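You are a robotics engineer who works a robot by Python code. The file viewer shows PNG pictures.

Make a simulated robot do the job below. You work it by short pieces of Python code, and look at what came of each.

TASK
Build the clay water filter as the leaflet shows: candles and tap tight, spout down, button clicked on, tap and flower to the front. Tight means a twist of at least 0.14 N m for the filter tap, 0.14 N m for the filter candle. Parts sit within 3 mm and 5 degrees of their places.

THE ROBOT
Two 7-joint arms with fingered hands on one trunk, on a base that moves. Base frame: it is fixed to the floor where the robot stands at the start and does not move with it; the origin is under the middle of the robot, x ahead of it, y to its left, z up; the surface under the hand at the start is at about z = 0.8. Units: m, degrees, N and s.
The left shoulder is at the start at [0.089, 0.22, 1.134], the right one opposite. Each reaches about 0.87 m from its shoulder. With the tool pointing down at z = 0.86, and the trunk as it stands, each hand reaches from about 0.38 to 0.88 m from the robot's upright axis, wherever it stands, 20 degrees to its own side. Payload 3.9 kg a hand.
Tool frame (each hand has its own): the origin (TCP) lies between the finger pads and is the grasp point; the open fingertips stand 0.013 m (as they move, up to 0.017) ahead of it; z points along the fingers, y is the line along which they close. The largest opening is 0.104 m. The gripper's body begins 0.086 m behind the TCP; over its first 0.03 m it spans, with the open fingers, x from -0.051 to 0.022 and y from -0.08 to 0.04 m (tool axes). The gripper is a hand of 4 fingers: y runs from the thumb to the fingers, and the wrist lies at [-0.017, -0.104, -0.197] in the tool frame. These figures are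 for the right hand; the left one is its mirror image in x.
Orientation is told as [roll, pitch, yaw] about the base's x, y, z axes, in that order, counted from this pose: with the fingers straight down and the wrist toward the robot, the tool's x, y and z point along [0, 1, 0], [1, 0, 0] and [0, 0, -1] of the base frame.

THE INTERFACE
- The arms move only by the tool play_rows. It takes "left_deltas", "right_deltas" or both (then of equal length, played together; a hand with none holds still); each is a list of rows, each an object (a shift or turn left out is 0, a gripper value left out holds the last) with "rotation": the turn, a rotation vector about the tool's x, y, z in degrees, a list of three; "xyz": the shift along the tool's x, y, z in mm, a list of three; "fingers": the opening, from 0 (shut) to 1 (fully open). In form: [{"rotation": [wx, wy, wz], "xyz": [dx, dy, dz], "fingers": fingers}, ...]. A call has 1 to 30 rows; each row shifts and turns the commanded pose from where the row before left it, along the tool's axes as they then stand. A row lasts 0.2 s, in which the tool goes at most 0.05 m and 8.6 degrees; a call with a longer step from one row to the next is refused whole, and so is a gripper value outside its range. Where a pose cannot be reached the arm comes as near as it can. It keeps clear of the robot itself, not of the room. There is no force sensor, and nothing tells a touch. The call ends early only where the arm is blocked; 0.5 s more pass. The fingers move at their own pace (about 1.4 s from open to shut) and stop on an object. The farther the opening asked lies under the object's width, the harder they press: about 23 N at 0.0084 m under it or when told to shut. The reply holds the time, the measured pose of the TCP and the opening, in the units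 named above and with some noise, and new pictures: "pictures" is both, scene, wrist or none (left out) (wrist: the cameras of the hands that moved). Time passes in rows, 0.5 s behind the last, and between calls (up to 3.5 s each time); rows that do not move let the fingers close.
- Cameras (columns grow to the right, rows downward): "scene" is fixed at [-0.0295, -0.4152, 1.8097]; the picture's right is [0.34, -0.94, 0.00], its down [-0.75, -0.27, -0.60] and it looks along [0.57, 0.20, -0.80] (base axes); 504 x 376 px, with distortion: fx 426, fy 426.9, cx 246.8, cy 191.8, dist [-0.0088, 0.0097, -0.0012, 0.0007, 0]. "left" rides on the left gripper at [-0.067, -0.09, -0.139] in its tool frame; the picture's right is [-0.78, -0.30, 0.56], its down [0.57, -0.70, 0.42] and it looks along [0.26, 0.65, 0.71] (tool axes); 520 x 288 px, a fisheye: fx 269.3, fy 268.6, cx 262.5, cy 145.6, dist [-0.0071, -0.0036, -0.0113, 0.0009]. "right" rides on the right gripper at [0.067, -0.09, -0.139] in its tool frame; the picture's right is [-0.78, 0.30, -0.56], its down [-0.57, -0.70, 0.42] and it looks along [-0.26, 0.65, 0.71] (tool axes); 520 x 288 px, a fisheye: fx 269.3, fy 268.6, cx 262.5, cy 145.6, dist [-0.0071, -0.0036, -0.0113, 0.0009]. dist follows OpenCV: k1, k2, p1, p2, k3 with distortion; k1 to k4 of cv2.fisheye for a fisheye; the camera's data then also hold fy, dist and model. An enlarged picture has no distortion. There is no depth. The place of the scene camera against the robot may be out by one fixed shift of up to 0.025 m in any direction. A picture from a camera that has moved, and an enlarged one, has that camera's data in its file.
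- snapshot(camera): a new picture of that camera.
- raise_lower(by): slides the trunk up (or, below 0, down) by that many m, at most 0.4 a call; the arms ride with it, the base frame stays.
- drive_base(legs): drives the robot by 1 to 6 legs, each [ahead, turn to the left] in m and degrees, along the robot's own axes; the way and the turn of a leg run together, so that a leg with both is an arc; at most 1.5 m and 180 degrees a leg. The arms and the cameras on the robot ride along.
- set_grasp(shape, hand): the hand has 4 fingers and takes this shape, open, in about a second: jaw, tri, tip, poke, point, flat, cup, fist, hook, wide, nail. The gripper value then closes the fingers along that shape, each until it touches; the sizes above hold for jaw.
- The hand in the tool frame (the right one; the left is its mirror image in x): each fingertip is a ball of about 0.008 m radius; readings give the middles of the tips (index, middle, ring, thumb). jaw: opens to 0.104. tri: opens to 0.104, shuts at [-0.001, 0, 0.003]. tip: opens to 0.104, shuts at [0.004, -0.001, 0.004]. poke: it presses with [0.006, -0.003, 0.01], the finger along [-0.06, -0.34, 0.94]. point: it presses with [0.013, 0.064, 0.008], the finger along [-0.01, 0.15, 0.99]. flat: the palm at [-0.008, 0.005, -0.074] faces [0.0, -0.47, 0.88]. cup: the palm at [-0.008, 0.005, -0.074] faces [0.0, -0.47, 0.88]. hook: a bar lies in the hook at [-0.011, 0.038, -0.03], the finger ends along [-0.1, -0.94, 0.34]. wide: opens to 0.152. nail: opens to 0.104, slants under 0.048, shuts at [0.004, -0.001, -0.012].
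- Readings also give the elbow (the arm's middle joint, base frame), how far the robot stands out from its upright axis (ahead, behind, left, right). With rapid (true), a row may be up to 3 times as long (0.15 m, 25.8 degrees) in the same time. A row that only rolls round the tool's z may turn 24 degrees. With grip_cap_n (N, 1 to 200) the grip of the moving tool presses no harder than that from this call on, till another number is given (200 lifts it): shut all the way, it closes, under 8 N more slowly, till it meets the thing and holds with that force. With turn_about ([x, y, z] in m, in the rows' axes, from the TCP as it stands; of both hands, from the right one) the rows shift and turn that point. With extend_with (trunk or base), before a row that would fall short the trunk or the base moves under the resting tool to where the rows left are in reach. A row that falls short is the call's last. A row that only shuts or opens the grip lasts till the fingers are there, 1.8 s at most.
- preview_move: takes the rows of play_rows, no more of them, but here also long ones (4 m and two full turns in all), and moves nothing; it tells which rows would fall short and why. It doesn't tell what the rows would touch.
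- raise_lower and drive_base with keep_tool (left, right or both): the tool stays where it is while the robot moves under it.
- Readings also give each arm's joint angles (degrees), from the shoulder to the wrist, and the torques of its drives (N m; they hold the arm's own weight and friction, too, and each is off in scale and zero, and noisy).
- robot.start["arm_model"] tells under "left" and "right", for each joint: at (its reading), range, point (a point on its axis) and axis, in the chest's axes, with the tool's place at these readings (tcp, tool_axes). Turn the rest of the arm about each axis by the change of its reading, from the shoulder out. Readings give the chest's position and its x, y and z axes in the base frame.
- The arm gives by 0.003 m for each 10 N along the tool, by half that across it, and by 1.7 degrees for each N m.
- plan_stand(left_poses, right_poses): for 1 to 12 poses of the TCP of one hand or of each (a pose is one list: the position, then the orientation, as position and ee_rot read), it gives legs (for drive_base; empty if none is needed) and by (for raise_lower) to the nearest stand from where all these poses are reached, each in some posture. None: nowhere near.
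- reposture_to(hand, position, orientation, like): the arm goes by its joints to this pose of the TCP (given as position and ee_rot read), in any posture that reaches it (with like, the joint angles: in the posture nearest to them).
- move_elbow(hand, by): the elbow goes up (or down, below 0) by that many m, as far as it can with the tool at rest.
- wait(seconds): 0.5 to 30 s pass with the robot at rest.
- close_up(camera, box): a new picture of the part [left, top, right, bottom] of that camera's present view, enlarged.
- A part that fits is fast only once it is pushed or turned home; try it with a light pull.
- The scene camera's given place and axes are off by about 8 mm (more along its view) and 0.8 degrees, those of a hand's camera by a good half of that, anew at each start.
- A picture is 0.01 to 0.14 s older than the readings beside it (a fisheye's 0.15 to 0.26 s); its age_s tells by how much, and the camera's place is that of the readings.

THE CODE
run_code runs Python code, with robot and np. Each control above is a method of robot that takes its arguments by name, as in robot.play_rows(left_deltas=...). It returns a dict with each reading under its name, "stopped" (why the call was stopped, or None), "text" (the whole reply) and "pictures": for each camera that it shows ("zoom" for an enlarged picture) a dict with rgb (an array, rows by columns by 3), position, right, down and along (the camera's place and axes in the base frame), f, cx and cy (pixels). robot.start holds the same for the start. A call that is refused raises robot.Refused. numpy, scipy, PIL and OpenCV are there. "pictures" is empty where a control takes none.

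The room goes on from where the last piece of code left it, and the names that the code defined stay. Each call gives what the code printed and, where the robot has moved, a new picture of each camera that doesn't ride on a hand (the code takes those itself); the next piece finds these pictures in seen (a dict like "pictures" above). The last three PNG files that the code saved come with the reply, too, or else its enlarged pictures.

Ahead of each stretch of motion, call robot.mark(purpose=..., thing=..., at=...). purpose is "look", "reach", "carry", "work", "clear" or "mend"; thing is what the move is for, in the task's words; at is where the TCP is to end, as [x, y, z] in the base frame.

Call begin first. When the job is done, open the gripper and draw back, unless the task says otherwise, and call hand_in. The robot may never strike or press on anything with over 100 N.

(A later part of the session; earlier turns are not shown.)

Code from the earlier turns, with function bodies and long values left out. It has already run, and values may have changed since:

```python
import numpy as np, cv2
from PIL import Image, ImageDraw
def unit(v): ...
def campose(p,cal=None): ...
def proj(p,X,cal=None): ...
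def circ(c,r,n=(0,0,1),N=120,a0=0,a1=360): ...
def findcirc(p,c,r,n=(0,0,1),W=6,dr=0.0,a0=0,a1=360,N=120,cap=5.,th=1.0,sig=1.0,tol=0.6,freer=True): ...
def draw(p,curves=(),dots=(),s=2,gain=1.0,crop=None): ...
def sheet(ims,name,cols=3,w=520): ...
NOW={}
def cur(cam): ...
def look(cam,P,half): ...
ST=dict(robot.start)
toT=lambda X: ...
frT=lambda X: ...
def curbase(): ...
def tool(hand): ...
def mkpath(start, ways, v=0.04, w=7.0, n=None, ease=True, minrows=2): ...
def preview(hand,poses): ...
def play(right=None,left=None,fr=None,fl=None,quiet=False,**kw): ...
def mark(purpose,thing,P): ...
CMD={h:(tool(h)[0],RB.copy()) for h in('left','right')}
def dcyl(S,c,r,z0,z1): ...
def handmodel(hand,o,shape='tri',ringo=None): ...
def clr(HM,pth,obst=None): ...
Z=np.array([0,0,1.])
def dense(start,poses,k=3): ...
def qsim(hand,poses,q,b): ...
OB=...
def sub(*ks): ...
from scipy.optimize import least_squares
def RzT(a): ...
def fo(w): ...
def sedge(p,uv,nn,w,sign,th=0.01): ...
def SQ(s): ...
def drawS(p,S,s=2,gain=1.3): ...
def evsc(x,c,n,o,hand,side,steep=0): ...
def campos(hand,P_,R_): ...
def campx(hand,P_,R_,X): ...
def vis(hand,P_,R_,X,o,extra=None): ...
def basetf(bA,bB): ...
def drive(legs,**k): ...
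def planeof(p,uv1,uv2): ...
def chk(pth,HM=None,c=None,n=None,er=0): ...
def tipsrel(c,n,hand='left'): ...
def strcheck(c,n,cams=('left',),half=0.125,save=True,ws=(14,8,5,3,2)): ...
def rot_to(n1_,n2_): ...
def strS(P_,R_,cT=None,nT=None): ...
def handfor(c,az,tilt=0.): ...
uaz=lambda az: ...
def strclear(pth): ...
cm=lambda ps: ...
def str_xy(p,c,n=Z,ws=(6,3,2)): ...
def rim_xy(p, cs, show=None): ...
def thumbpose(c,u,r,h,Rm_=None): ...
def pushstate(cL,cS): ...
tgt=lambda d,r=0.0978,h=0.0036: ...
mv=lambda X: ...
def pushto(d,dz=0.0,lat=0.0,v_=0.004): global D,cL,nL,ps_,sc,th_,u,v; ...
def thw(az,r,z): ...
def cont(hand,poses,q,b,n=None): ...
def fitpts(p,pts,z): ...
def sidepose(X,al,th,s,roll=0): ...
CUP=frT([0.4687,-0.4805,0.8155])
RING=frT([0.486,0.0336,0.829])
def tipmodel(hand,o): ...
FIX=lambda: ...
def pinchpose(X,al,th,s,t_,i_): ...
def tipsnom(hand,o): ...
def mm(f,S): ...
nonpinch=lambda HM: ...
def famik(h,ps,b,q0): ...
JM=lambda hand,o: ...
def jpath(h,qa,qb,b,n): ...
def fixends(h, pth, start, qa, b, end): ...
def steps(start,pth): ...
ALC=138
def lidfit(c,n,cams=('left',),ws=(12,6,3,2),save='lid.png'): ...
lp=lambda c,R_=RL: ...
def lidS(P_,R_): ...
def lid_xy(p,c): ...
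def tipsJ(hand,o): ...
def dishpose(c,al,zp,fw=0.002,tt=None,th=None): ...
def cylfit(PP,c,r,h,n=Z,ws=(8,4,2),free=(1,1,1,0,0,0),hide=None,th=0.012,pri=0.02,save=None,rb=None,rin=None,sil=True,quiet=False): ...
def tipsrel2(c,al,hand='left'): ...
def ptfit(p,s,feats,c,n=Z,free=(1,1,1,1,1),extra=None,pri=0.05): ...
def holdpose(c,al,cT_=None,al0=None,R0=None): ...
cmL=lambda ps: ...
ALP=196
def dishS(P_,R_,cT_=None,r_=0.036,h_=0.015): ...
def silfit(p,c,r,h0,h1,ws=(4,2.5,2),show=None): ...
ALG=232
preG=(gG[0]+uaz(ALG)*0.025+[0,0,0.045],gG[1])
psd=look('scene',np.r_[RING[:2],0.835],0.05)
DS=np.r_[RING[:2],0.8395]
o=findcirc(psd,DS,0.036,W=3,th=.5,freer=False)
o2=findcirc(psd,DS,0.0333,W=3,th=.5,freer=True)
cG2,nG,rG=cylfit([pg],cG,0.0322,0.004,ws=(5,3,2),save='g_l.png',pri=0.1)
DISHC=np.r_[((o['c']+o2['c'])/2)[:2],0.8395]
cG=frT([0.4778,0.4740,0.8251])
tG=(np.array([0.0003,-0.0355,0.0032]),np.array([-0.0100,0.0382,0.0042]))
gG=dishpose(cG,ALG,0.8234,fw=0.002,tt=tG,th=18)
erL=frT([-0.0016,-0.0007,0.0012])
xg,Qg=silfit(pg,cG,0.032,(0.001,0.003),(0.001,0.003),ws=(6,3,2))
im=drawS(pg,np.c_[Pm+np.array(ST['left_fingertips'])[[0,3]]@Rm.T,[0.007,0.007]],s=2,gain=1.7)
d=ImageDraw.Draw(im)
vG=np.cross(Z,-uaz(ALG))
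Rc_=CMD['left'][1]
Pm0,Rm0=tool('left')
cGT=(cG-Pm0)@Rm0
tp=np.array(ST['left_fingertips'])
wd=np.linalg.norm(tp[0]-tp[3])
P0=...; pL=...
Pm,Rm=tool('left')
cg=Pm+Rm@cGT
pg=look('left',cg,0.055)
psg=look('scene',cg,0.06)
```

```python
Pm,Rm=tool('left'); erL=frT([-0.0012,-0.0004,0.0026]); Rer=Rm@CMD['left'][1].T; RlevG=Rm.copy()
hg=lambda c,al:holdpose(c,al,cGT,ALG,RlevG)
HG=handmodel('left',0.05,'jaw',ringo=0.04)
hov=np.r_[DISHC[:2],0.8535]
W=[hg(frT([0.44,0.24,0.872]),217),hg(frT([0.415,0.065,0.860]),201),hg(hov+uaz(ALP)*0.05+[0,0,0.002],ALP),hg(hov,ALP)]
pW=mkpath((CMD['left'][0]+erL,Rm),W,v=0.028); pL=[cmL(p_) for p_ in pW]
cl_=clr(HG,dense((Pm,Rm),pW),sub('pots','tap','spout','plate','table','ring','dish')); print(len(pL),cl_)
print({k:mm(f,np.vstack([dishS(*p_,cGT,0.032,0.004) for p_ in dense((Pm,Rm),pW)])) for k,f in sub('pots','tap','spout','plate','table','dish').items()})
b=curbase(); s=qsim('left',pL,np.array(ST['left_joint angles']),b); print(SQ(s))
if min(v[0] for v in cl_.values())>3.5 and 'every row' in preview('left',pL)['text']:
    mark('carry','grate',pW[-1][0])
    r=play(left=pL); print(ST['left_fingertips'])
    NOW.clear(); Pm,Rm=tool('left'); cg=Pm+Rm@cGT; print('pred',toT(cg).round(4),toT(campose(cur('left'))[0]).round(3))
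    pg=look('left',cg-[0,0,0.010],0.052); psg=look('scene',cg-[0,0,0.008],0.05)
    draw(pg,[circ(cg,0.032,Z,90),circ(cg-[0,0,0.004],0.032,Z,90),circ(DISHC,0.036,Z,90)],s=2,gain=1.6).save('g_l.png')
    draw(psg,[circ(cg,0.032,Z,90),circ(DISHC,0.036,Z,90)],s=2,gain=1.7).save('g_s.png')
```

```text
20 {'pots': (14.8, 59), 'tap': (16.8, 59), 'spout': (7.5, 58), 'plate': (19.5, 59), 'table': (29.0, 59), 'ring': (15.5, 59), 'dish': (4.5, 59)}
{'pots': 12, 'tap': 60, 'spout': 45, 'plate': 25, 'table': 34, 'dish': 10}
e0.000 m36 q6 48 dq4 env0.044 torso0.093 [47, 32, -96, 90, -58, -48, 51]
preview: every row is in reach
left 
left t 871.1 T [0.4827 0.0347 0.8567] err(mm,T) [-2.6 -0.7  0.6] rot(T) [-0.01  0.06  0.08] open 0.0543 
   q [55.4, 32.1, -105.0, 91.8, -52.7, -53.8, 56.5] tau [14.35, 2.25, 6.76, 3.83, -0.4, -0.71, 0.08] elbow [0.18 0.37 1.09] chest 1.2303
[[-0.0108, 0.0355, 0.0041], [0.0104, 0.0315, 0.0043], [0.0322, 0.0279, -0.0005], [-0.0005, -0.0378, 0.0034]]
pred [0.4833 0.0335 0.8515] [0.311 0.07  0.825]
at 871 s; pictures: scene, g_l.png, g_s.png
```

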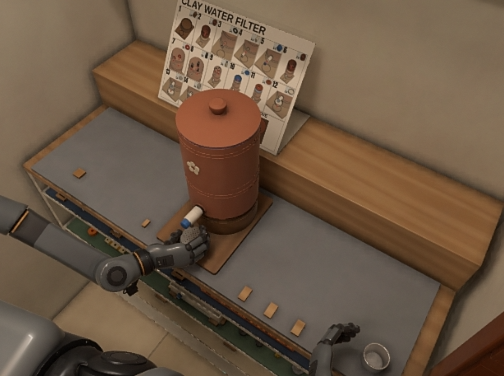

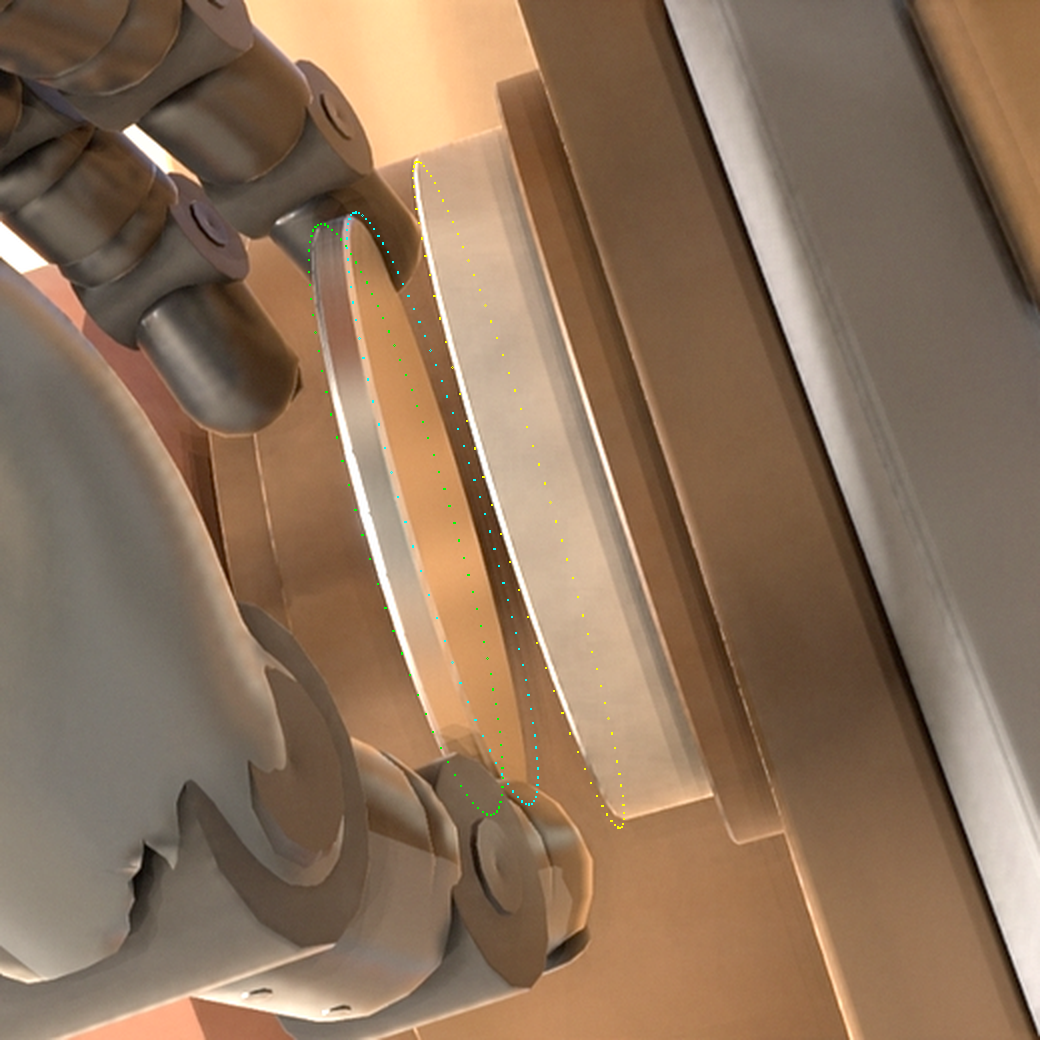

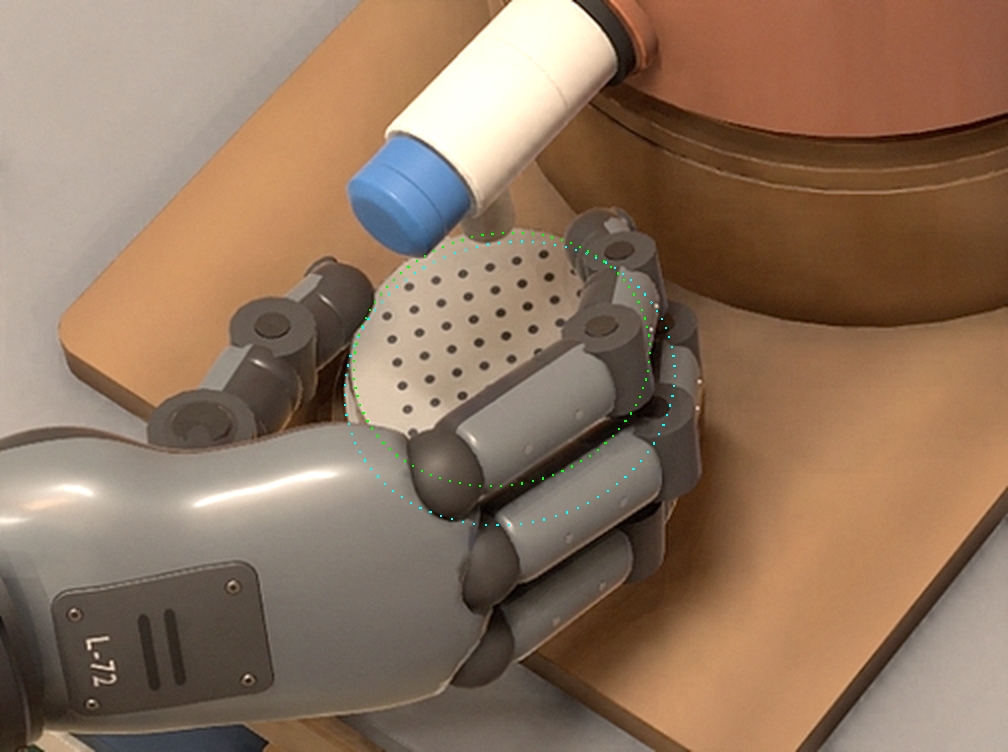

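```python
xd,Qd=silfit(pg,DISHC,0.036,(0.002,0.009),(0.002,0.009),ws=(6,3,2)); print('dish in left cam',toT(xd).round(4))
zd=ptfit(pg,2,[('c',0.036,0.0,[(422,230),(450,360),(490,500),(535,635),(575,735)])],xd,free=(0,0,1,0,0))[0]
dL=zd-DISHC; print('left-cam shift',(toT(dL)*1e3).round(1))
def edgefit(views,c,n,free,ws=(5,3,1.8),pri=0.05,save=None):
    """views: (pic, shift, [(r, depth, az0, az1)]) arcs given in T azimuth"""
    free=np.array(free,float)
    def arcs(y,sh,A_):
        x=y*free; nn=unit(n+frT([x[3],x[4],0])/57.3); Rn=rot_to(Z,nn) if np.linalg.norm(nn-Z)>1e-9 else np.eye(3); cc=c+frT(x[:3])/1e3
        return [cc+sh-h_*nn+(r_+x[5]/1e3)*np.array([Rn@uaz(a) for a in np.arange(a0,a1,2.)]) for r_,h_,a0,a1 in A_],cc,nn
    x=np.zeros(6)
    for w in ws:
        ob=[]
        for p,sh,A_ in views:
            for j,X in enumerate(arcs(x,sh,A_)[0]):
                uv=proj(p,X); d=np.gradient(uv,axis=0); d/=np.linalg.norm(d,axis=1)[:,None]; cn=np.c_[-d[:,1],d[:,0]]; q,ok=sedge(p,uv,cn,w,0,0.008); ob.append((p,sh,A_,j,q,cn,ok))
        f=lambda y:np.concatenate([(((proj(p,arcs(y,sh,A_)[0][j])-q)*cn).sum(1))[ok] for p,sh,A_,j,q,cn,ok in ob]+[y*pri])
        s_=least_squares(f,x,loss='cauchy',f_scale=0.6); x=s_.x
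    _,cc,nn=arcs(x,views[0][1],views[0][2]); print('fit',toT(cc).round(4),'n',toT(nn).round(3),'dr %.2f'%(x[5]*free[5]),[int(o_[6].sum()) for o_ in ob],np.median(abs(s_.fun)).round(2))
    if save: sheet([draw(p,arcs(x,sh,A_)[0],[o_[4][o_[6]] for o_ in ob if o_[0] is p],s=1.7,gain=1.6) for p,sh,A_ in views],save,len(views),880)
    return cc,nn
AL_=[(0.0318,0.0,125,250),(0.0313,0.0038,270,420)]; AS_=[(0.0318,0.0,-5,20),(0.0318,0.0,45,65),(0.0318,0.0,105,135)]
g1,n1_=edgefit([(pg,dL,AL_),(psg,0*dL,AS_)],cg-dL+frT([0,0.0005,0]),Z,(1,1,1,1,1,0),save='g_l.png')
print('offset mm',(toT(g1-DISHC)*1e3).round(1))
```

```text
dish in left cam [0.4845 0.0332 0.8395]
fit [0.4845 0.0332 0.8394] n [0. 0. 1.] res [0.8, 0.6, 0.7, 0.2, 1.1]
left-cam shift [-0.2 -0.6 -0.1]
fit [0.4826 0.0345 0.8521] n [-0.029 -0.004  1.   ] dr 0.00 [63, 75, 8, 6, 11] 0.21
offset mm [-2.1  0.7 12.6]
at 871 s; pictures: g_l.png
```

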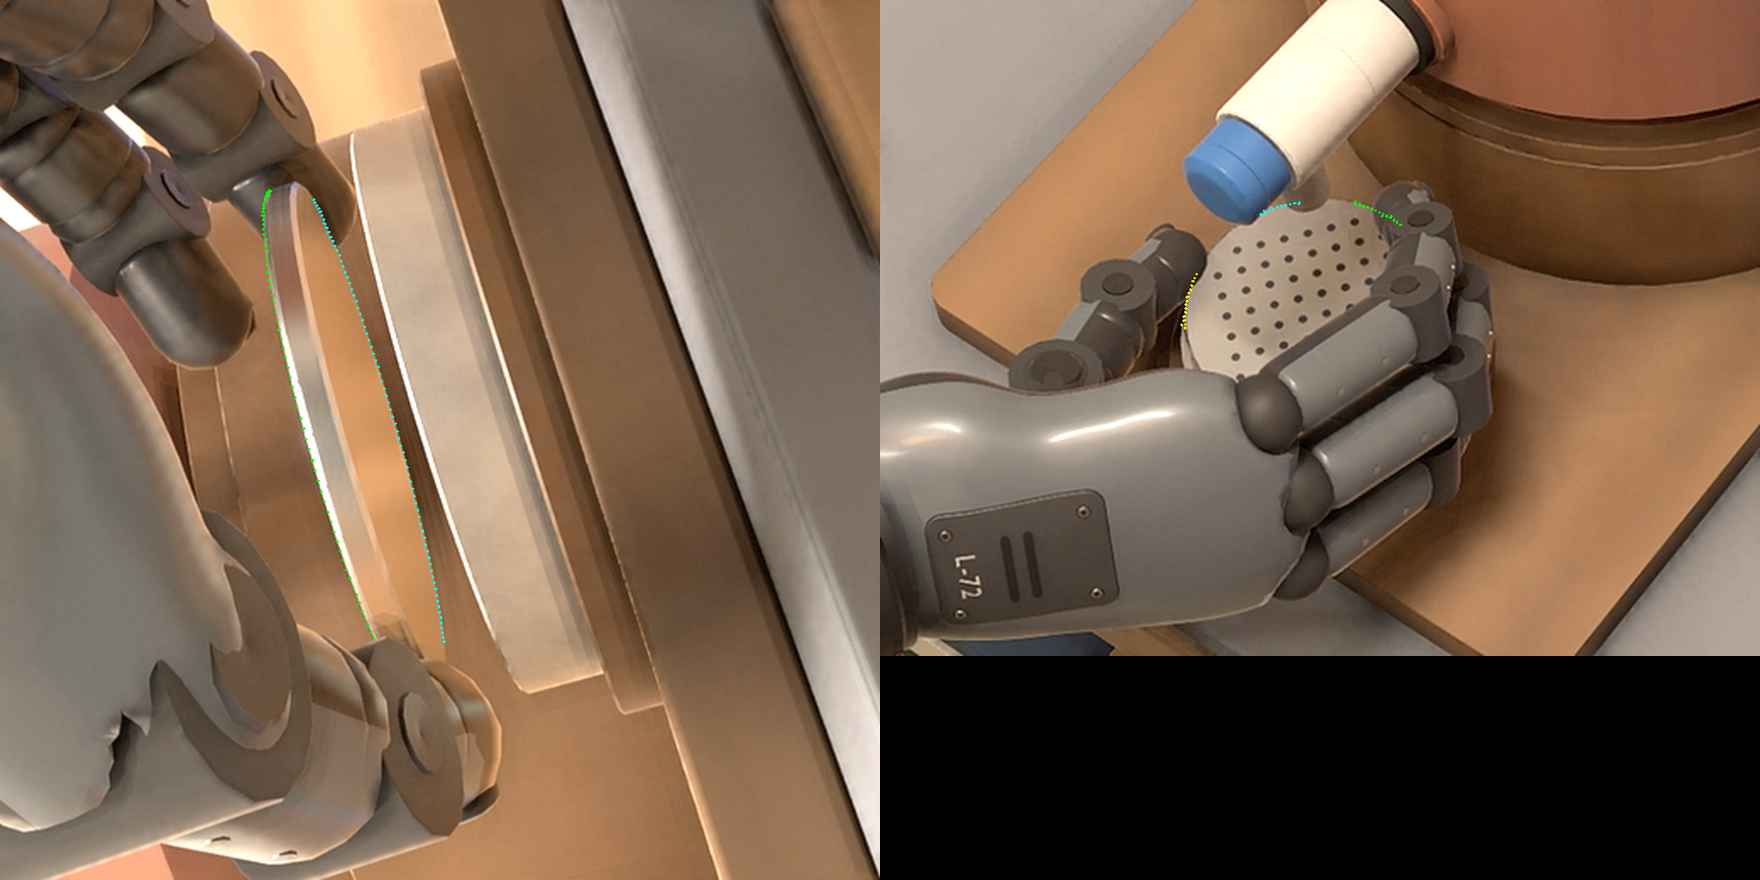

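```python
def gratemeasure(cguess,nguess):
    global pg,psg,dL
    NOW.clear(); pg=look('left',cguess-[0,0,0.008],0.052); psg=look('scene',cguess-[0,0,0.008],0.05)
    xd,_=silfit(pg,DISHC+dL*[1,1,0],0.036,(0.003,0.009),(0.003,0.009),ws=(6,3,2))
    zz=edgefit([(pg,0*dL,[(0.036,0.0,130,215)])],np.r_[xd[:2],DISHC[2]+dL[2]],Z,(0,0,1,0,0,0),ws=(6,3,2))[0]
    dL=np.r_[xd[:2],zz[2]]-DISHC; print('left-cam shift',(toT(dL)*1e3).round(1))
    g,n=edgefit([(pg,dL,AL_),(psg,0*dL,AS_)],cguess,nguess,(1,1,1,1,1,0),save='g_l.png')
    print('offset mm',(toT(g-DISHC)*1e3).round(1)); return g,n
Pm,Rm=tool('left'); gT=(g1-Pm)@Rm; nGT=n1_@Rm
Rp=rot_to(n1_,Z); mvv=np.r_[(DISHC-g1)[:2],-0.0042]
P0,Rc_=CMD['left']; cc0=P0+Rc_@gT
tg=(cc0+mvv-Rp@Rc_@gT,Rp@Rc_)
pL=mkpath(CMD['left'],[tg],v=0.002,w=1.0)
mark('carry','grate',tg[0]); r=play(left=pL); print(ST['left_fingertips'])
Pm,Rm=tool('left'); g2,n2_=gratemeasure(Pm+Rm@gT,Rm@nGT)
```

```text
left t 872.6 T [0.4844 0.0338 0.8532] err(mm,T) [-3.1 -1.   1.4] rot(T) [-0.2  -0.35  0.1 ] open 0.0543 
   q [55.3, 32.0, -104.7, 91.4, -51.8, -52.5, 56.8] tau [15.38, 1.29, 7.67, 3.09, -0.48, -0.72, 0.01] elbow [0.18 0.37 1.09] chest 1.2303
[[-0.0108, 0.0355, 0.0041], [0.0104, 0.0315, 0.0043], [0.0322, 0.0279, -0.0005], [-0.0005, -0.0378, 0.0034]]
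fit [0.4846 0.0321 0.8401] n [0. 0. 1.] dr 0.00 [43] 0.18
left-cam shift [-0.1 -1.8  0.6]
fit [0.4845 0.034  0.8488] n [-0.026 -0.009  1.   ] dr 0.00 [52, 56, 8, 7, 13] 0.51
offset mm [-0.2  0.1  9.3]
at 873 s; pictures: scene, g_l.png
```

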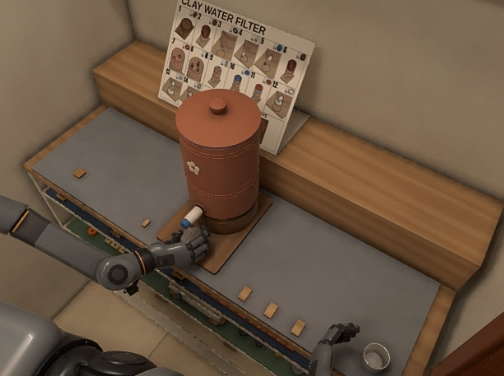

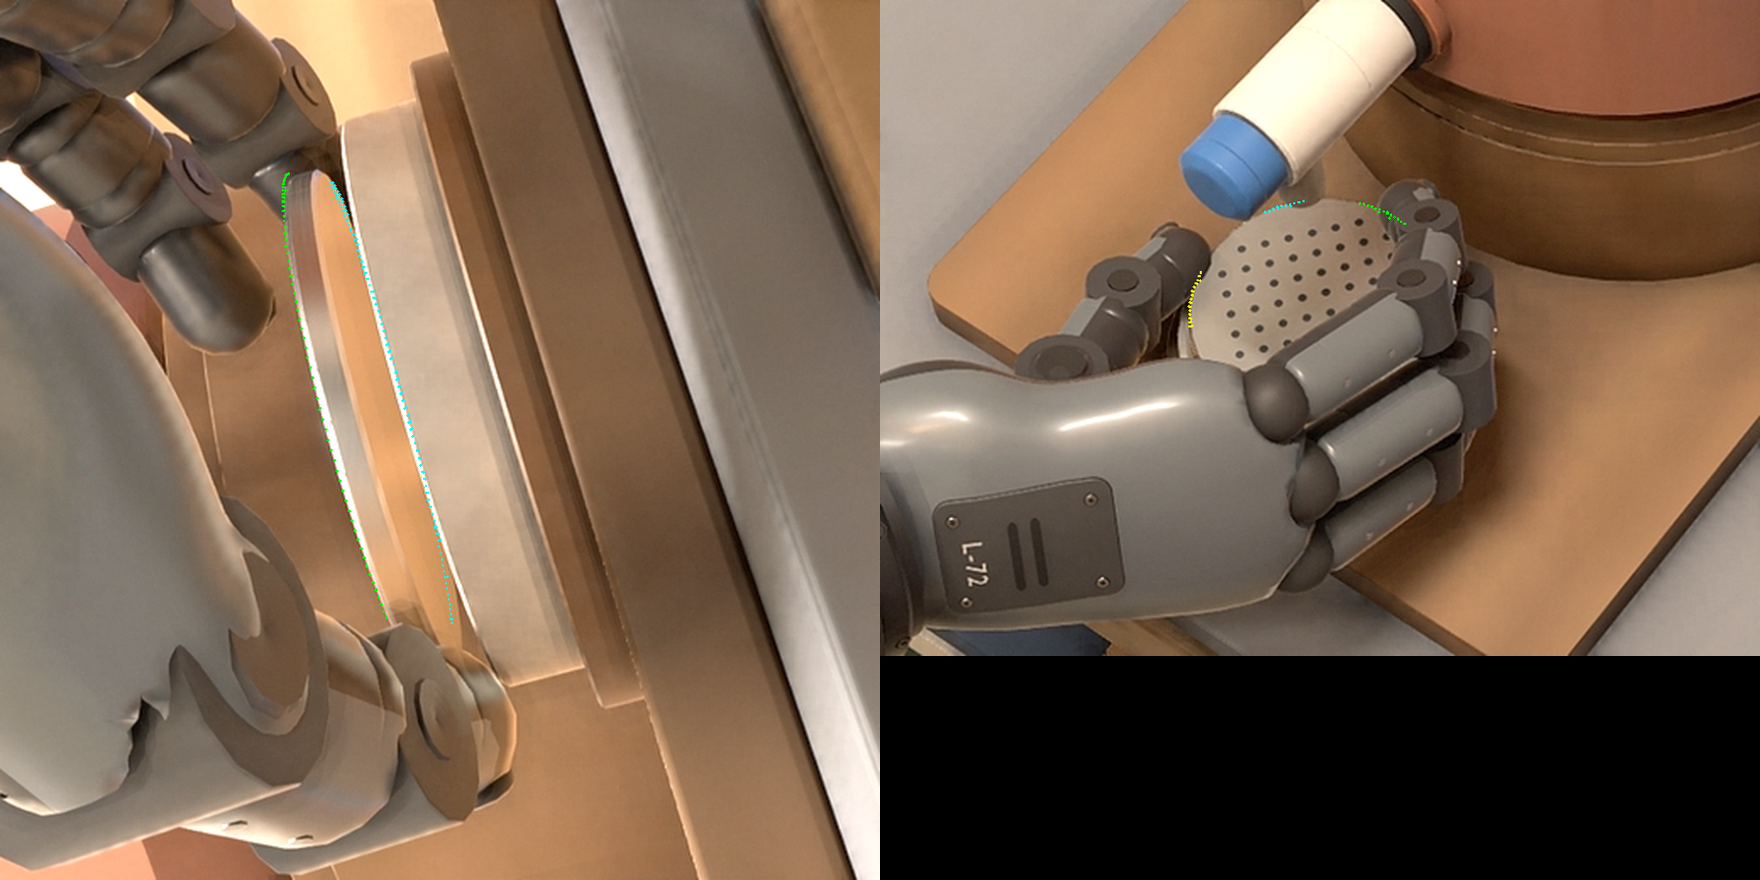

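```python
mark('clear','grate',tool('left')[0])
r=play(left=[CMD['left']]*2,fl=fo(0.080),settle=2); print(ST['left_fingertips'])
NOW.clear(); pg=look('left',DISHC,0.052); psg=look('scene',DISHC,0.05)
draw(pg,[],s=2,gain=1.6).save('g_l.png'); draw(psg,[circ(DISHC,0.036,Z,90)],s=2,gain=1.7).save('g_s.png')
```

```text
left t 874.6 T [0.4844 0.0338 0.8533] err(mm,T) [-3.1 -1.   1.5] rot(T) [-0.21 -0.35  0.1 ] open 0.0805 
   q [55.3, 32.0, -104.7, 91.4, -51.8, -52.5, 56.8] tau [15.32, 2.83, 7.17, 3.84, -0.38, -0.73, 0.17] elbow [0.18 0.37 1.09] chest 1.2303
[[-0.0106, 0.0479, 0.0045], [0.0111, 0.0485, 0.0037], [0.0333, 0.0469, -0.0003], [0.0004, -0.0493, 0.0031]]
at 875 s; pictures: scene, g_l.png, g_s.png
```

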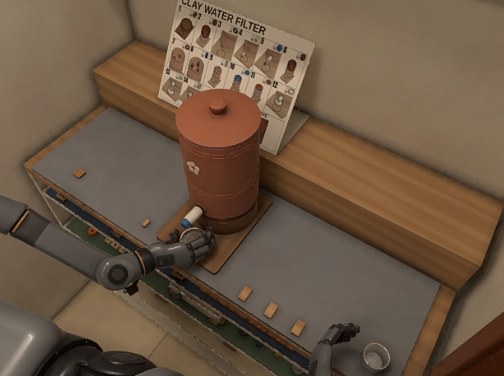

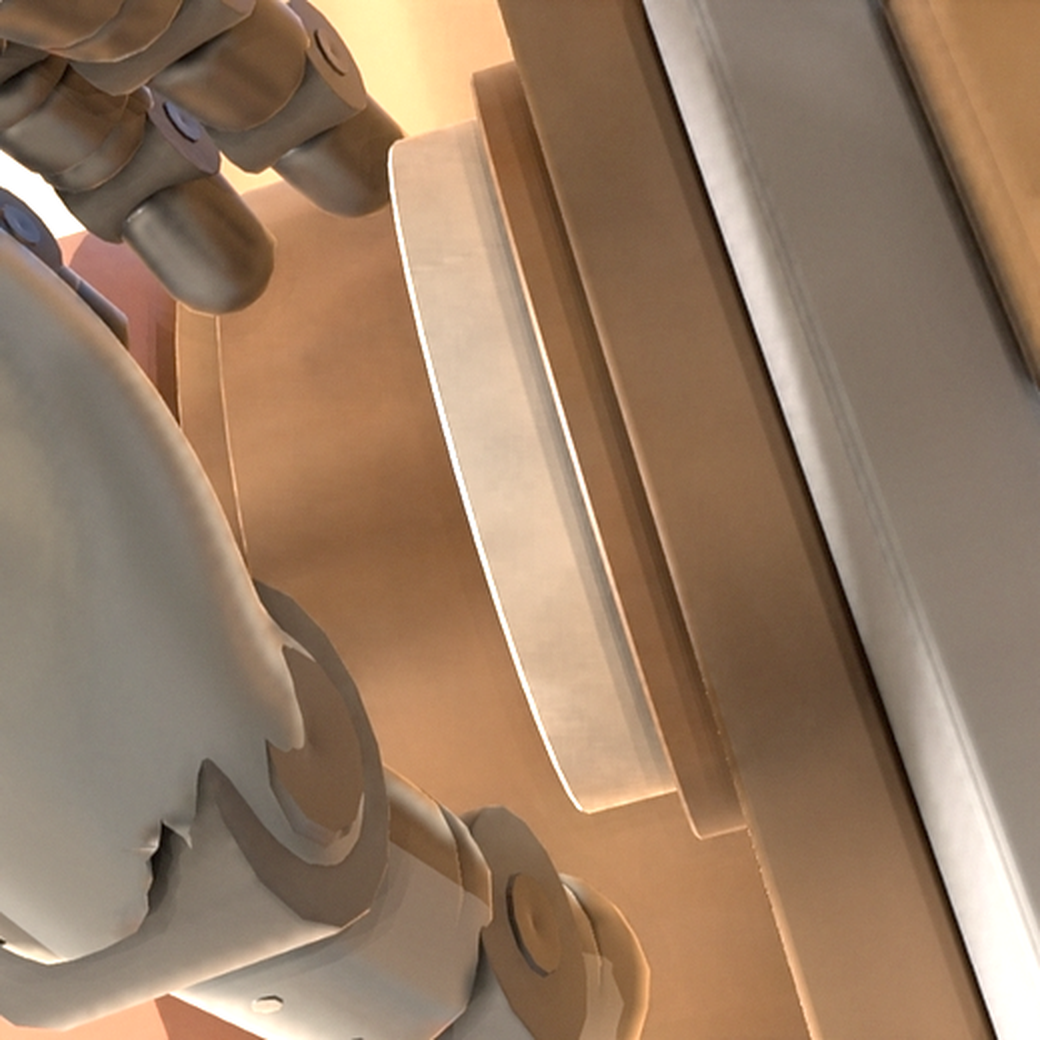

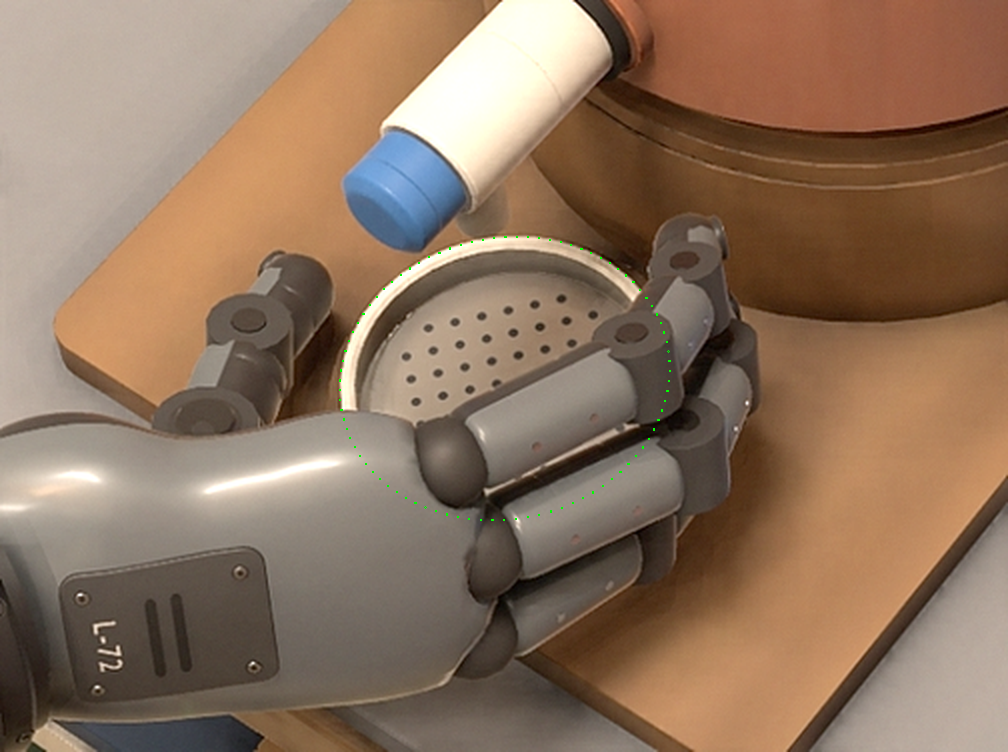

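```python
CT=CUP+[0,0,0.05]
pc=look('right',CUP+[0,0,0.025],0.055); psc=look('scene',CUP+[0,0,0.03],0.05)
print(toT(campose(pc)[0]).round(3),ST['right_fingertips'])
c_s=findcirc(psc,CT,0.0282,W=5,th=.5); print('scene rim',toT(c_s['c']).round(4),round(c_s['r'],4),c_s['k'])
draw(pc,[circ(CT,0.0282,Z,90),circ(CUP,0.0255,Z,90)],s=2,gain=1.6).save('c_r.png'); draw(psc,[circ(c_s['c'],c_s['r'],Z,90),circ(CUP,0.0255,Z,90)],s=2,gain=1.6).save('c_s.png')
```

```text
[ 0.249 -0.412  0.89 ] [[0.0105, 0.0467, 0.0038], [-0.0102, 0.0484, 0.0042], [-0.0336, 0.0476, 0.0002], [-0.0001, -0.0493, 0.0028]]
scene rim [ 0.4677 -0.4803  0.8655] 0.0276 107
at 875 s; pictures: c_r.png, c_s.png
```

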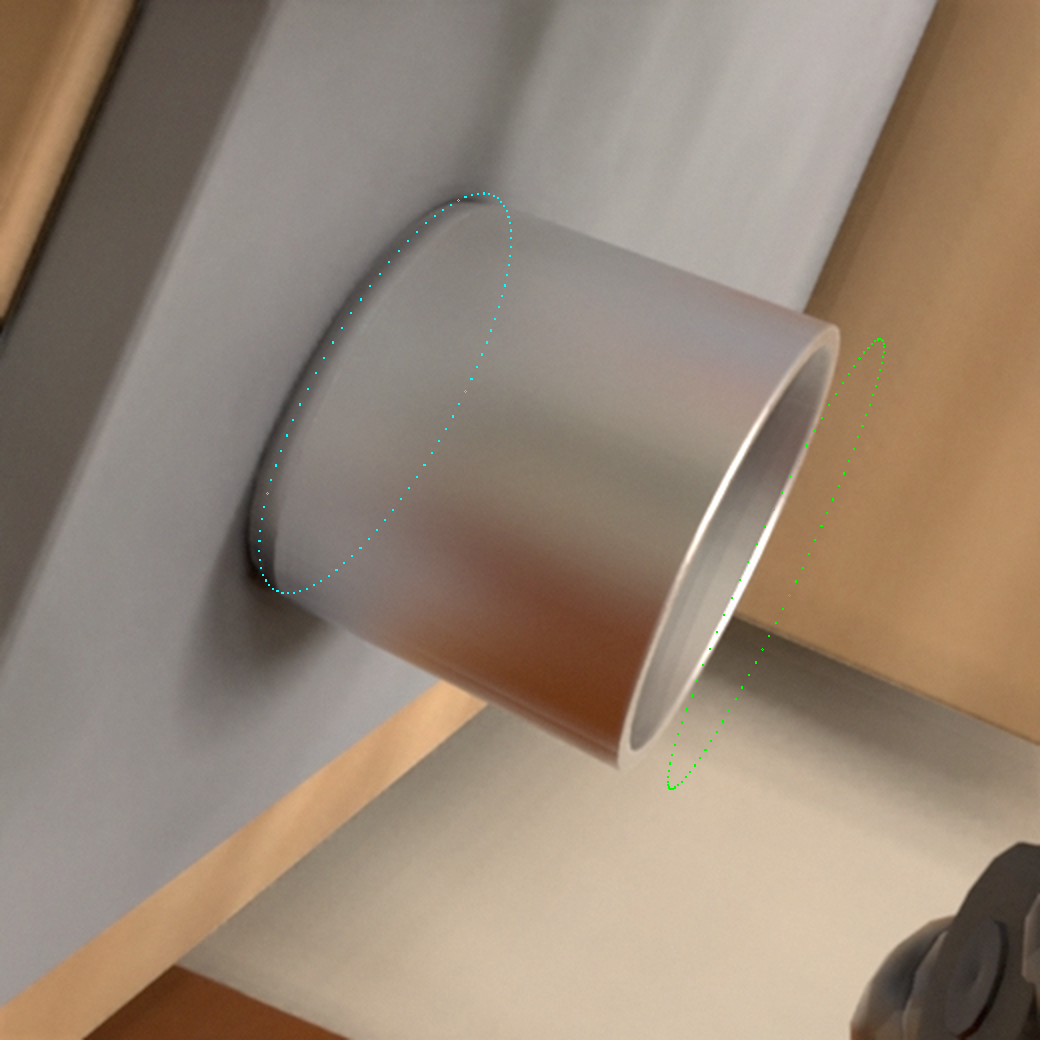

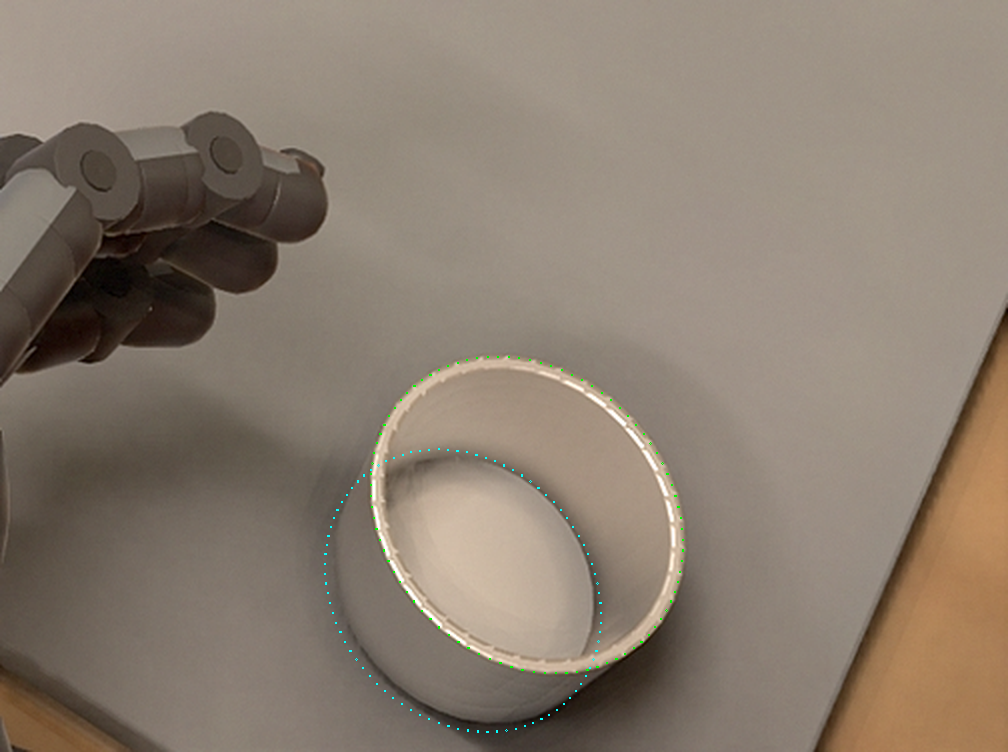

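```python
cr,nr=edgefit([(pc,0*Z,[(0.0277,0.0,0,358)]),(psc,0*Z,[(0.0277,0.0,0,358)])],frT([0.4703,-0.4808,0.8592]),Z,(1,1,1,0,0,1),ws=(5,3,1.8),save='c_r.png')
cb,_=ptfit(pc,2,[('s',0.0256,0,[(505,207),(300,604)]),('c',0.0245,0.0,[(440,210),(350,300),(275,440),(256,540)])],np.r_[cr[:2],0.8155],free=(1,1,1,0,0))
cb2,_=ptfit(pc,2,[('c',0.0245,0.0,[(440,210),(350,300),(275,440),(256,540)])],np.r_[cr[:2],0.8155],free=(0,0,1,0,0))
```

```text
fit [ 0.4704 -0.481   0.8591] n [0. 0. 1.] dr 0.08 [126, 176] 0.35
fit [ 0.4715 -0.4818  0.8131] n [0. 0. 1.] res [0.2, 0.4, 0.1, 0.4, 0.3, 1.3]
fit [ 0.4704 -0.481   0.8136] n [0. 0. 1.] res [1.2, 0.2, 0.7, 0.3]
at 875 s; pictures: c_r.png
```

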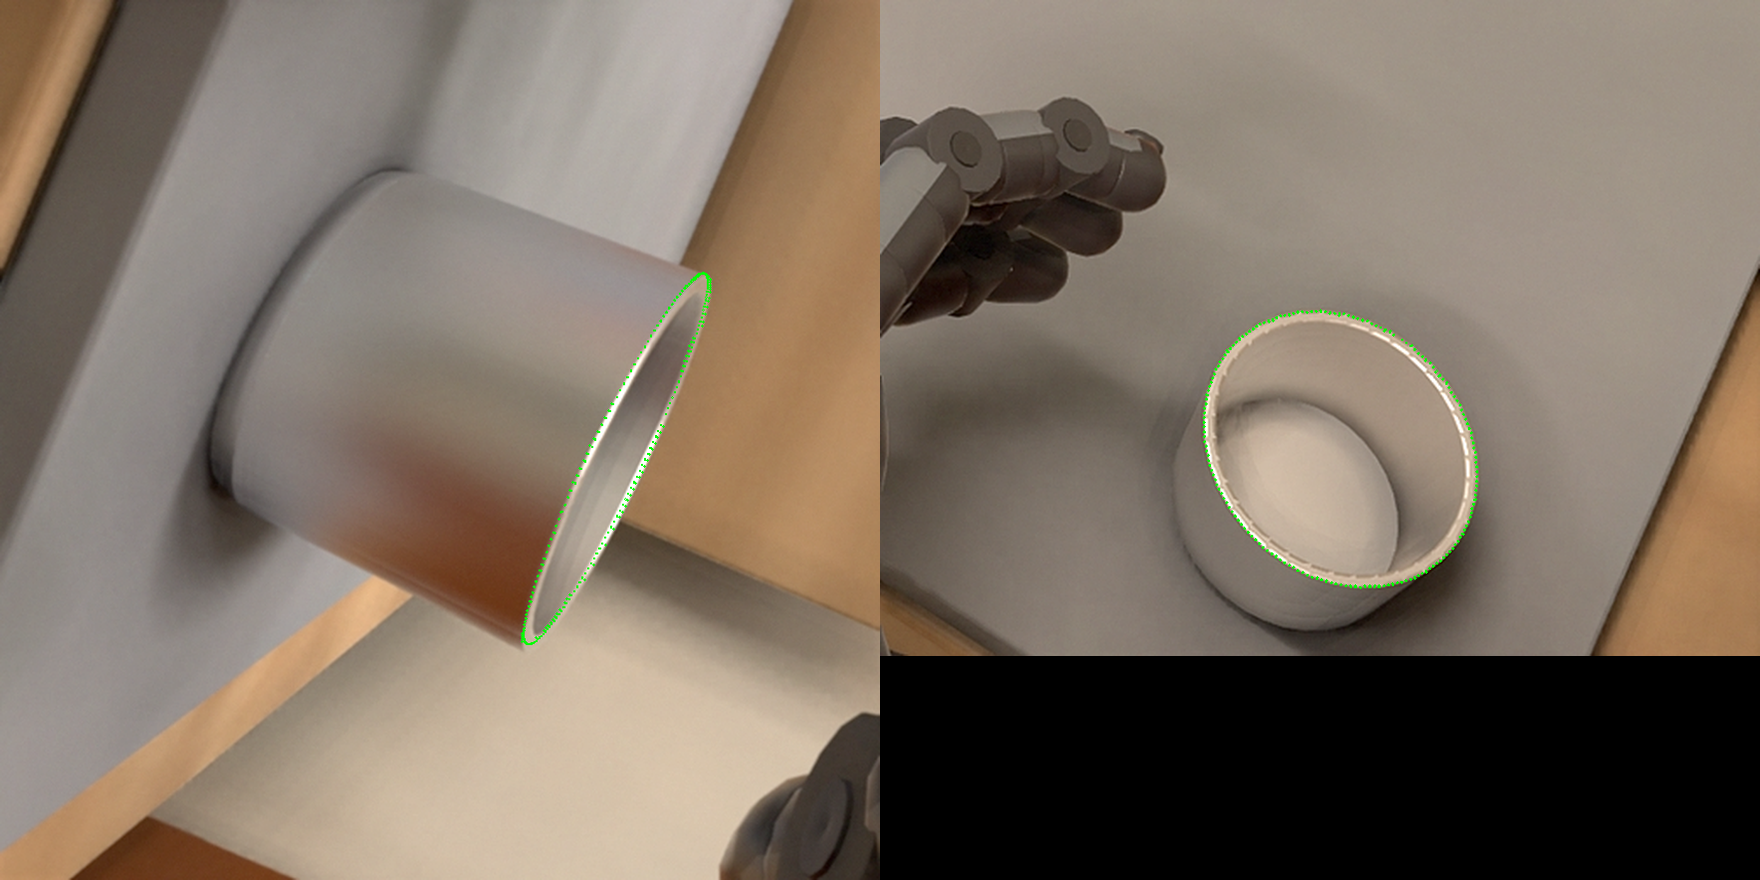

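```python
CUPF=np.r_[((cr+cb)/2)[:2],0.8142]; OB['cup']=lambda S:dcyl(S,CUPF,.0278,.8,.8595)
gC=sidepose(CUPF+[0,0,0.0285]+uaz(ALC)*0.0015,ALC,20,1)
Pr,Rr=tool('right'); erR=Pr-CMD['right'][0]; RerR=Rr@CMD['right'][1].T; cmR=lambda ps:(ps[0]-erR,RerR.T@ps[1])
L0=CMD['left']; erL=tool('left')[0]-L0[0]
Lrest=(frT([0.415,0.25,0.925]),RzT(14)@L0[1])
pL=mkpath(L0,[(L0[0]+uaz(ALP)*0.035+[0,0,0.006],L0[1]),(L0[0]+uaz(ALP-8)*0.08+[0,0,0.016],L0[1]),Lrest],v=0.028)
pWr=mkpath((Pr,Rr),[(gC[0]+uaz(ALC)*0.036+[0,0,0.012],gC[1]),gC],n=len(pL)); pR=[cmR(p_) for p_ in pWr]
print(len(pL),clr(JM('left',0.08),[(P_+erL,R_) for P_,R_ in dense(L0,pL)],sub('pots','tap','spout','plate','table','dish')))
print(clr(JM('right',0.08),dense((Pr,Rr),pWr),sub('cup','table')))
b=curbase(); sL=qsim('left',pL,np.array(ST['left_joint angles']),b); sR=qsim('right',pR,np.array(ST['right_joint angles']),b); print(SQ(sL)); print(SQ(sR))
ok='every row' in preview('left',pL)['text'] and 'every row' in preview('right',pR)['text']
if ok:
    mark('reach','cup',gC[0])
    r=play(right=pR,left=pL)
    NOW.clear(); Pr,Rr=tool('right'); print(tipsrel2(CUPF,ALC,'right'))
    pc=look('right',CUPF+[0,0,0.025],0.06); psg=look('scene',DISHC,0.05)
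    draw(pc,[circ(CUPF+[0,0,0.045],0.0278,Z,90),circ(CUPF,0.0245,Z,90)],s=2,gain=1.6).save('c_r.png'); draw(psg,[circ(DISHC,0.036,Z,90),circ(DISHC-[0,0,0.0075],0.0318,Z,90)],s=2,gain=1.7).save('g_s.png')
```

```text
14 {'pots': (15.8, 0), 'tap': (22.8, 0), 'spout': (19.9, 0), 'plate': (13.0, 0), 'table': (22.5, 0), 'dish': (5.2, 0)}
{'cup': (8.6, 41), 'table': (7.8, 41)}
e0.000 m24 q6 53 dq6 env0.045 torso0.081 [47, 73, -98, 120, -58, -53, 59]
e0.000 m28 q6 61 dq2 env0.026 torso0.239 [21, 98, -97, 97, -66, -61, 99]
preview: every row is in reach
left 
preview: every row is in reach
right 
right t 877.9 T [ 0.4711 -0.4791  0.8414] err(mm,T) [ 1.9 -4.7  5.5] rot(T) [-0.49 -0.07  0.03] open 0.079 
   q [28.9, 98.9, -105.7, 97.5, -65.5, -62.0, 99.5] tau [3.55, 13.46, 2.51, -1.12, 0.28, -1.28, 0.07] elbow [ 0.18 -0.48  1.25] chest 1.2302
left t 877.9 T [0.414  0.2497 0.9261] err(mm,T) [-1.  -0.3  1.1] rot(T) [-0.41  0.22 -0.1 ] open 0.0805 
   q [54.6, 72.5, -106.7, 120.4, -57.5, -56.1, 62.5] tau [11.71, 7.46, 5.47, 4.25, -0.37, -0.91, 0.14] elbow [0.06 0.49 1.19] chest 1.2302
[[ -1.4  48.5  15.9]
 [  6.1  50.3  35.2]
 [ 10.3  49.5  58.6]
 [  1.2 -47.4  26.4]]
at 878 s; pictures: scene, c_r.png, g_s.png
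```

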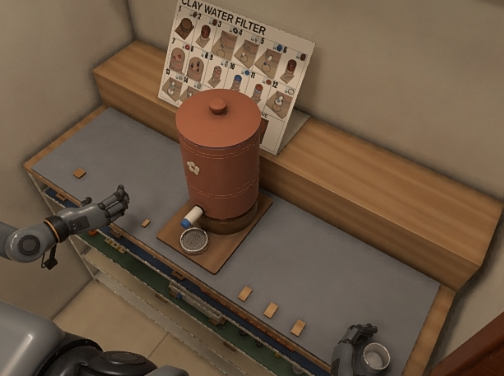

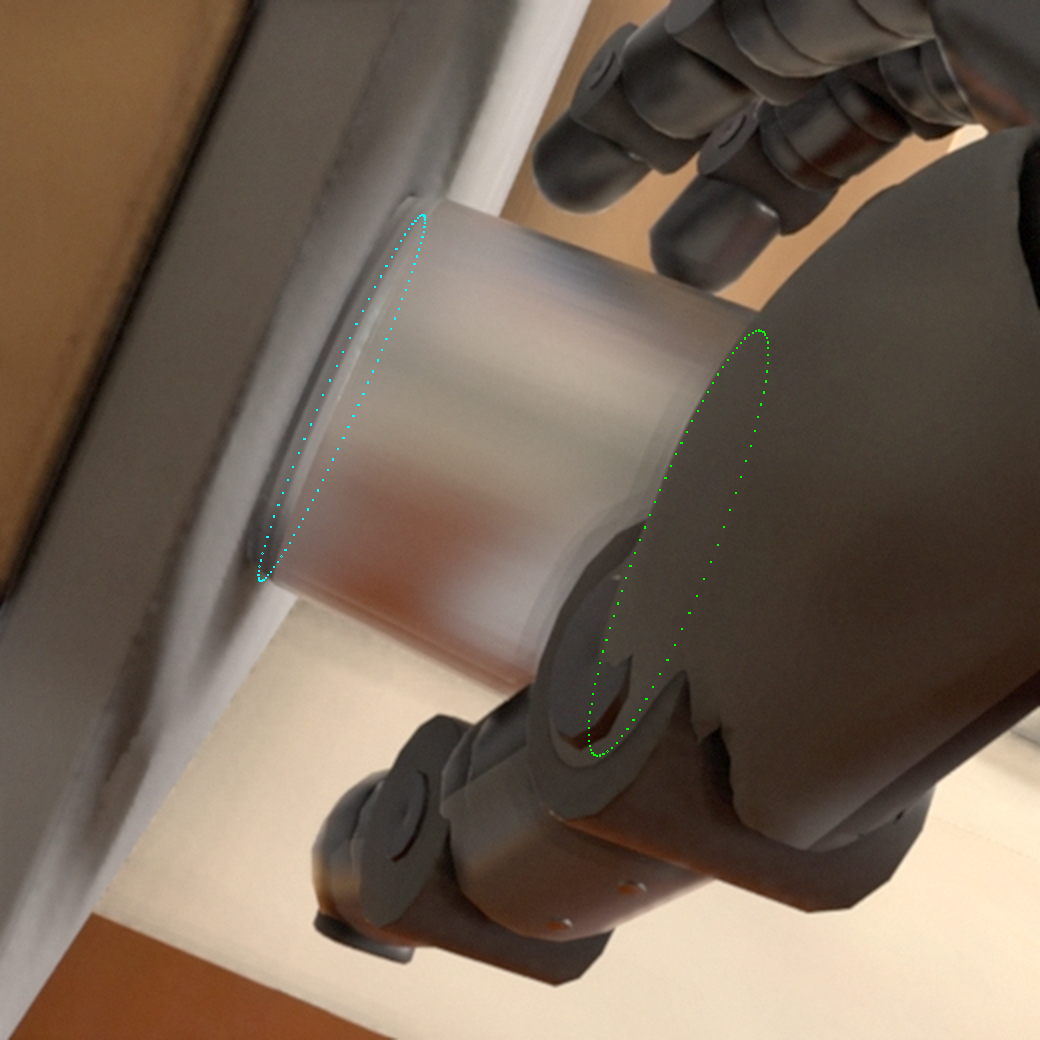

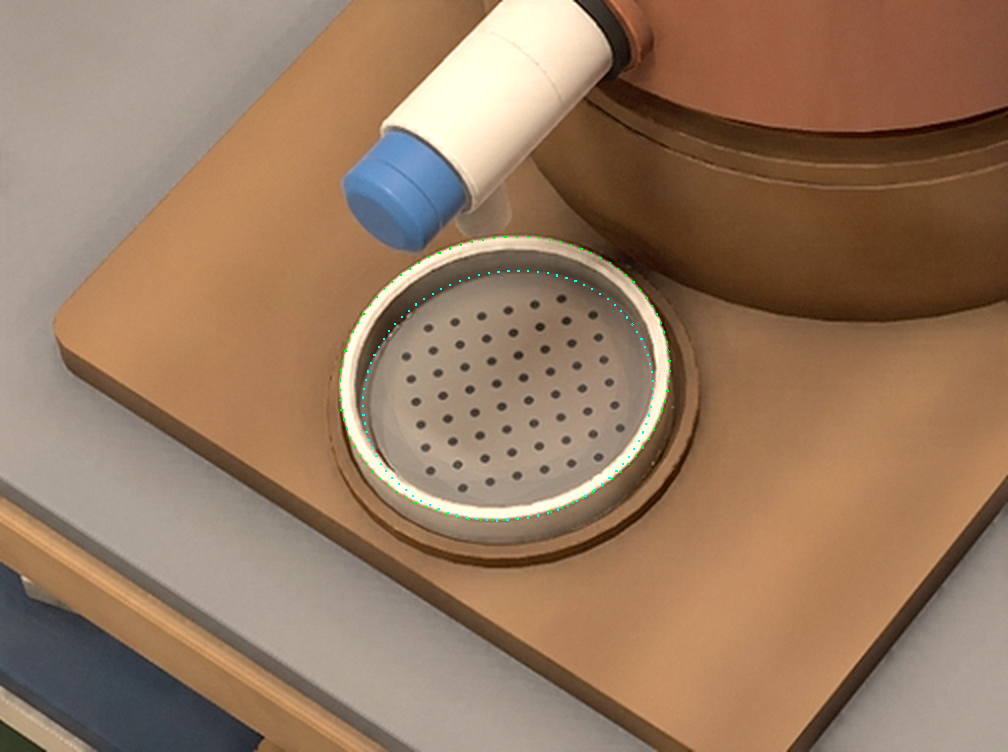

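```python
pl_=look('left',DISHC+[0,0,0.02],0.075); draw(pl_,[circ(DISHC,0.036,Z,90),circ(DISHC-[0,0,0.0078],0.0318,Z,90)],s=2,gain=1.6).save('g_l.png')
P0,Rc_=CMD['right']
mark('carry','cup',P0+[0,0,0.04])
r=play(right=[(P0+[0,0,0.0018],Rc_)]*5,fr=fo(0.042),grip_cap_n=10,settle=2); print(ST['right_fingertips']); print(tipsrel2(CUPF,ALC,'right'))
Pr0,Rr0=tool('right'); cCT=(CUPF-Pr0)@Rr0; nCT=Z@Rr0; tp=np.array(ST['right_fingertips']); print(tp[0,1]-tp[3,1],tp[1,1]-tp[3,1])
if tp[1,1]-tp[3,1]>0.060:
    P0=CMD['right'][0]
    pR=mkpath(CMD['right'],[(P0+frT([0,0.002,0.014]),Rc_),(P0+frT([-0.003,0.025,0.036]),Rc_)],v=0.012)
    r=play(right=pR); print(ST['right_fingertips'])
NOW.clear(); Pr,Rr=tool('right'); cf=Pr+Rr@cCT
pc=look('right',cf+[0,0,0.02],0.055); psc=look('scene',cf+[0,0,0.03],0.05)
draw(pc,[circ(cf+[0,0,0.045],0.0278,Z,90),circ(cf,0.0245,Z,90)],s=2,gain=1.6).save('c_r.png'); draw(psc,[circ(cf+[0,0,0.045],0.0278,Z,90)],s=2,gain=1.6).save('c_s.png')
```

```text
right t 879.4 T [ 0.4717 -0.4802  0.8432] err(mm,T) [ 2.5 -5.8  5.5] rot(T) [-0.5  -0.07  0.06] open 0.0477 
   q [29.0, 99.2, -105.7, 97.8, -65.6, -61.9, 99.5] tau [3.69, 13.11, 2.8, -1.53, 0.16, -1.26, 0.12] elbow [ 0.18 -0.48  1.25] chest 1.2302
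[[0.0096, 0.0324, 0.0038], [-0.0108, 0.0319, 0.004], [-0.0318, 0.0277, 0.0004], [-0.0006, -0.033, 0.0018]]
[[  0.1  33.8  18.6]
 [  7.3  33.4  37.7]
 [ 11.1  29.2  58.7]
 [  1.7 -31.5  29. ]]
0.0654 0.0649
right t 881.1 T [ 0.4674 -0.4555  0.8793] err(mm,T) [ 1.1 -6.1  5.6] rot(T) [-0.53 -0.11  0.04] open 0.0479 
   q [30.0, 105.5, -104.1, 107.5, -64.0, -60.8, 94.4] tau [3.53, 11.83, 2.83, -1.46, 0.05, -1.37, 0.17] elbow [ 0.17 -0.48  1.28] chest 1.2302
[[0.0096, 0.0324, 0.0038], [-0.0108, 0.0319, 0.004], [-0.0318, 0.0277, 0.0004], [-0.0006, -0.033, 0.0018]]
at 881 s; pictures: scene, g_l.png, c_r.png, c_s.png
```

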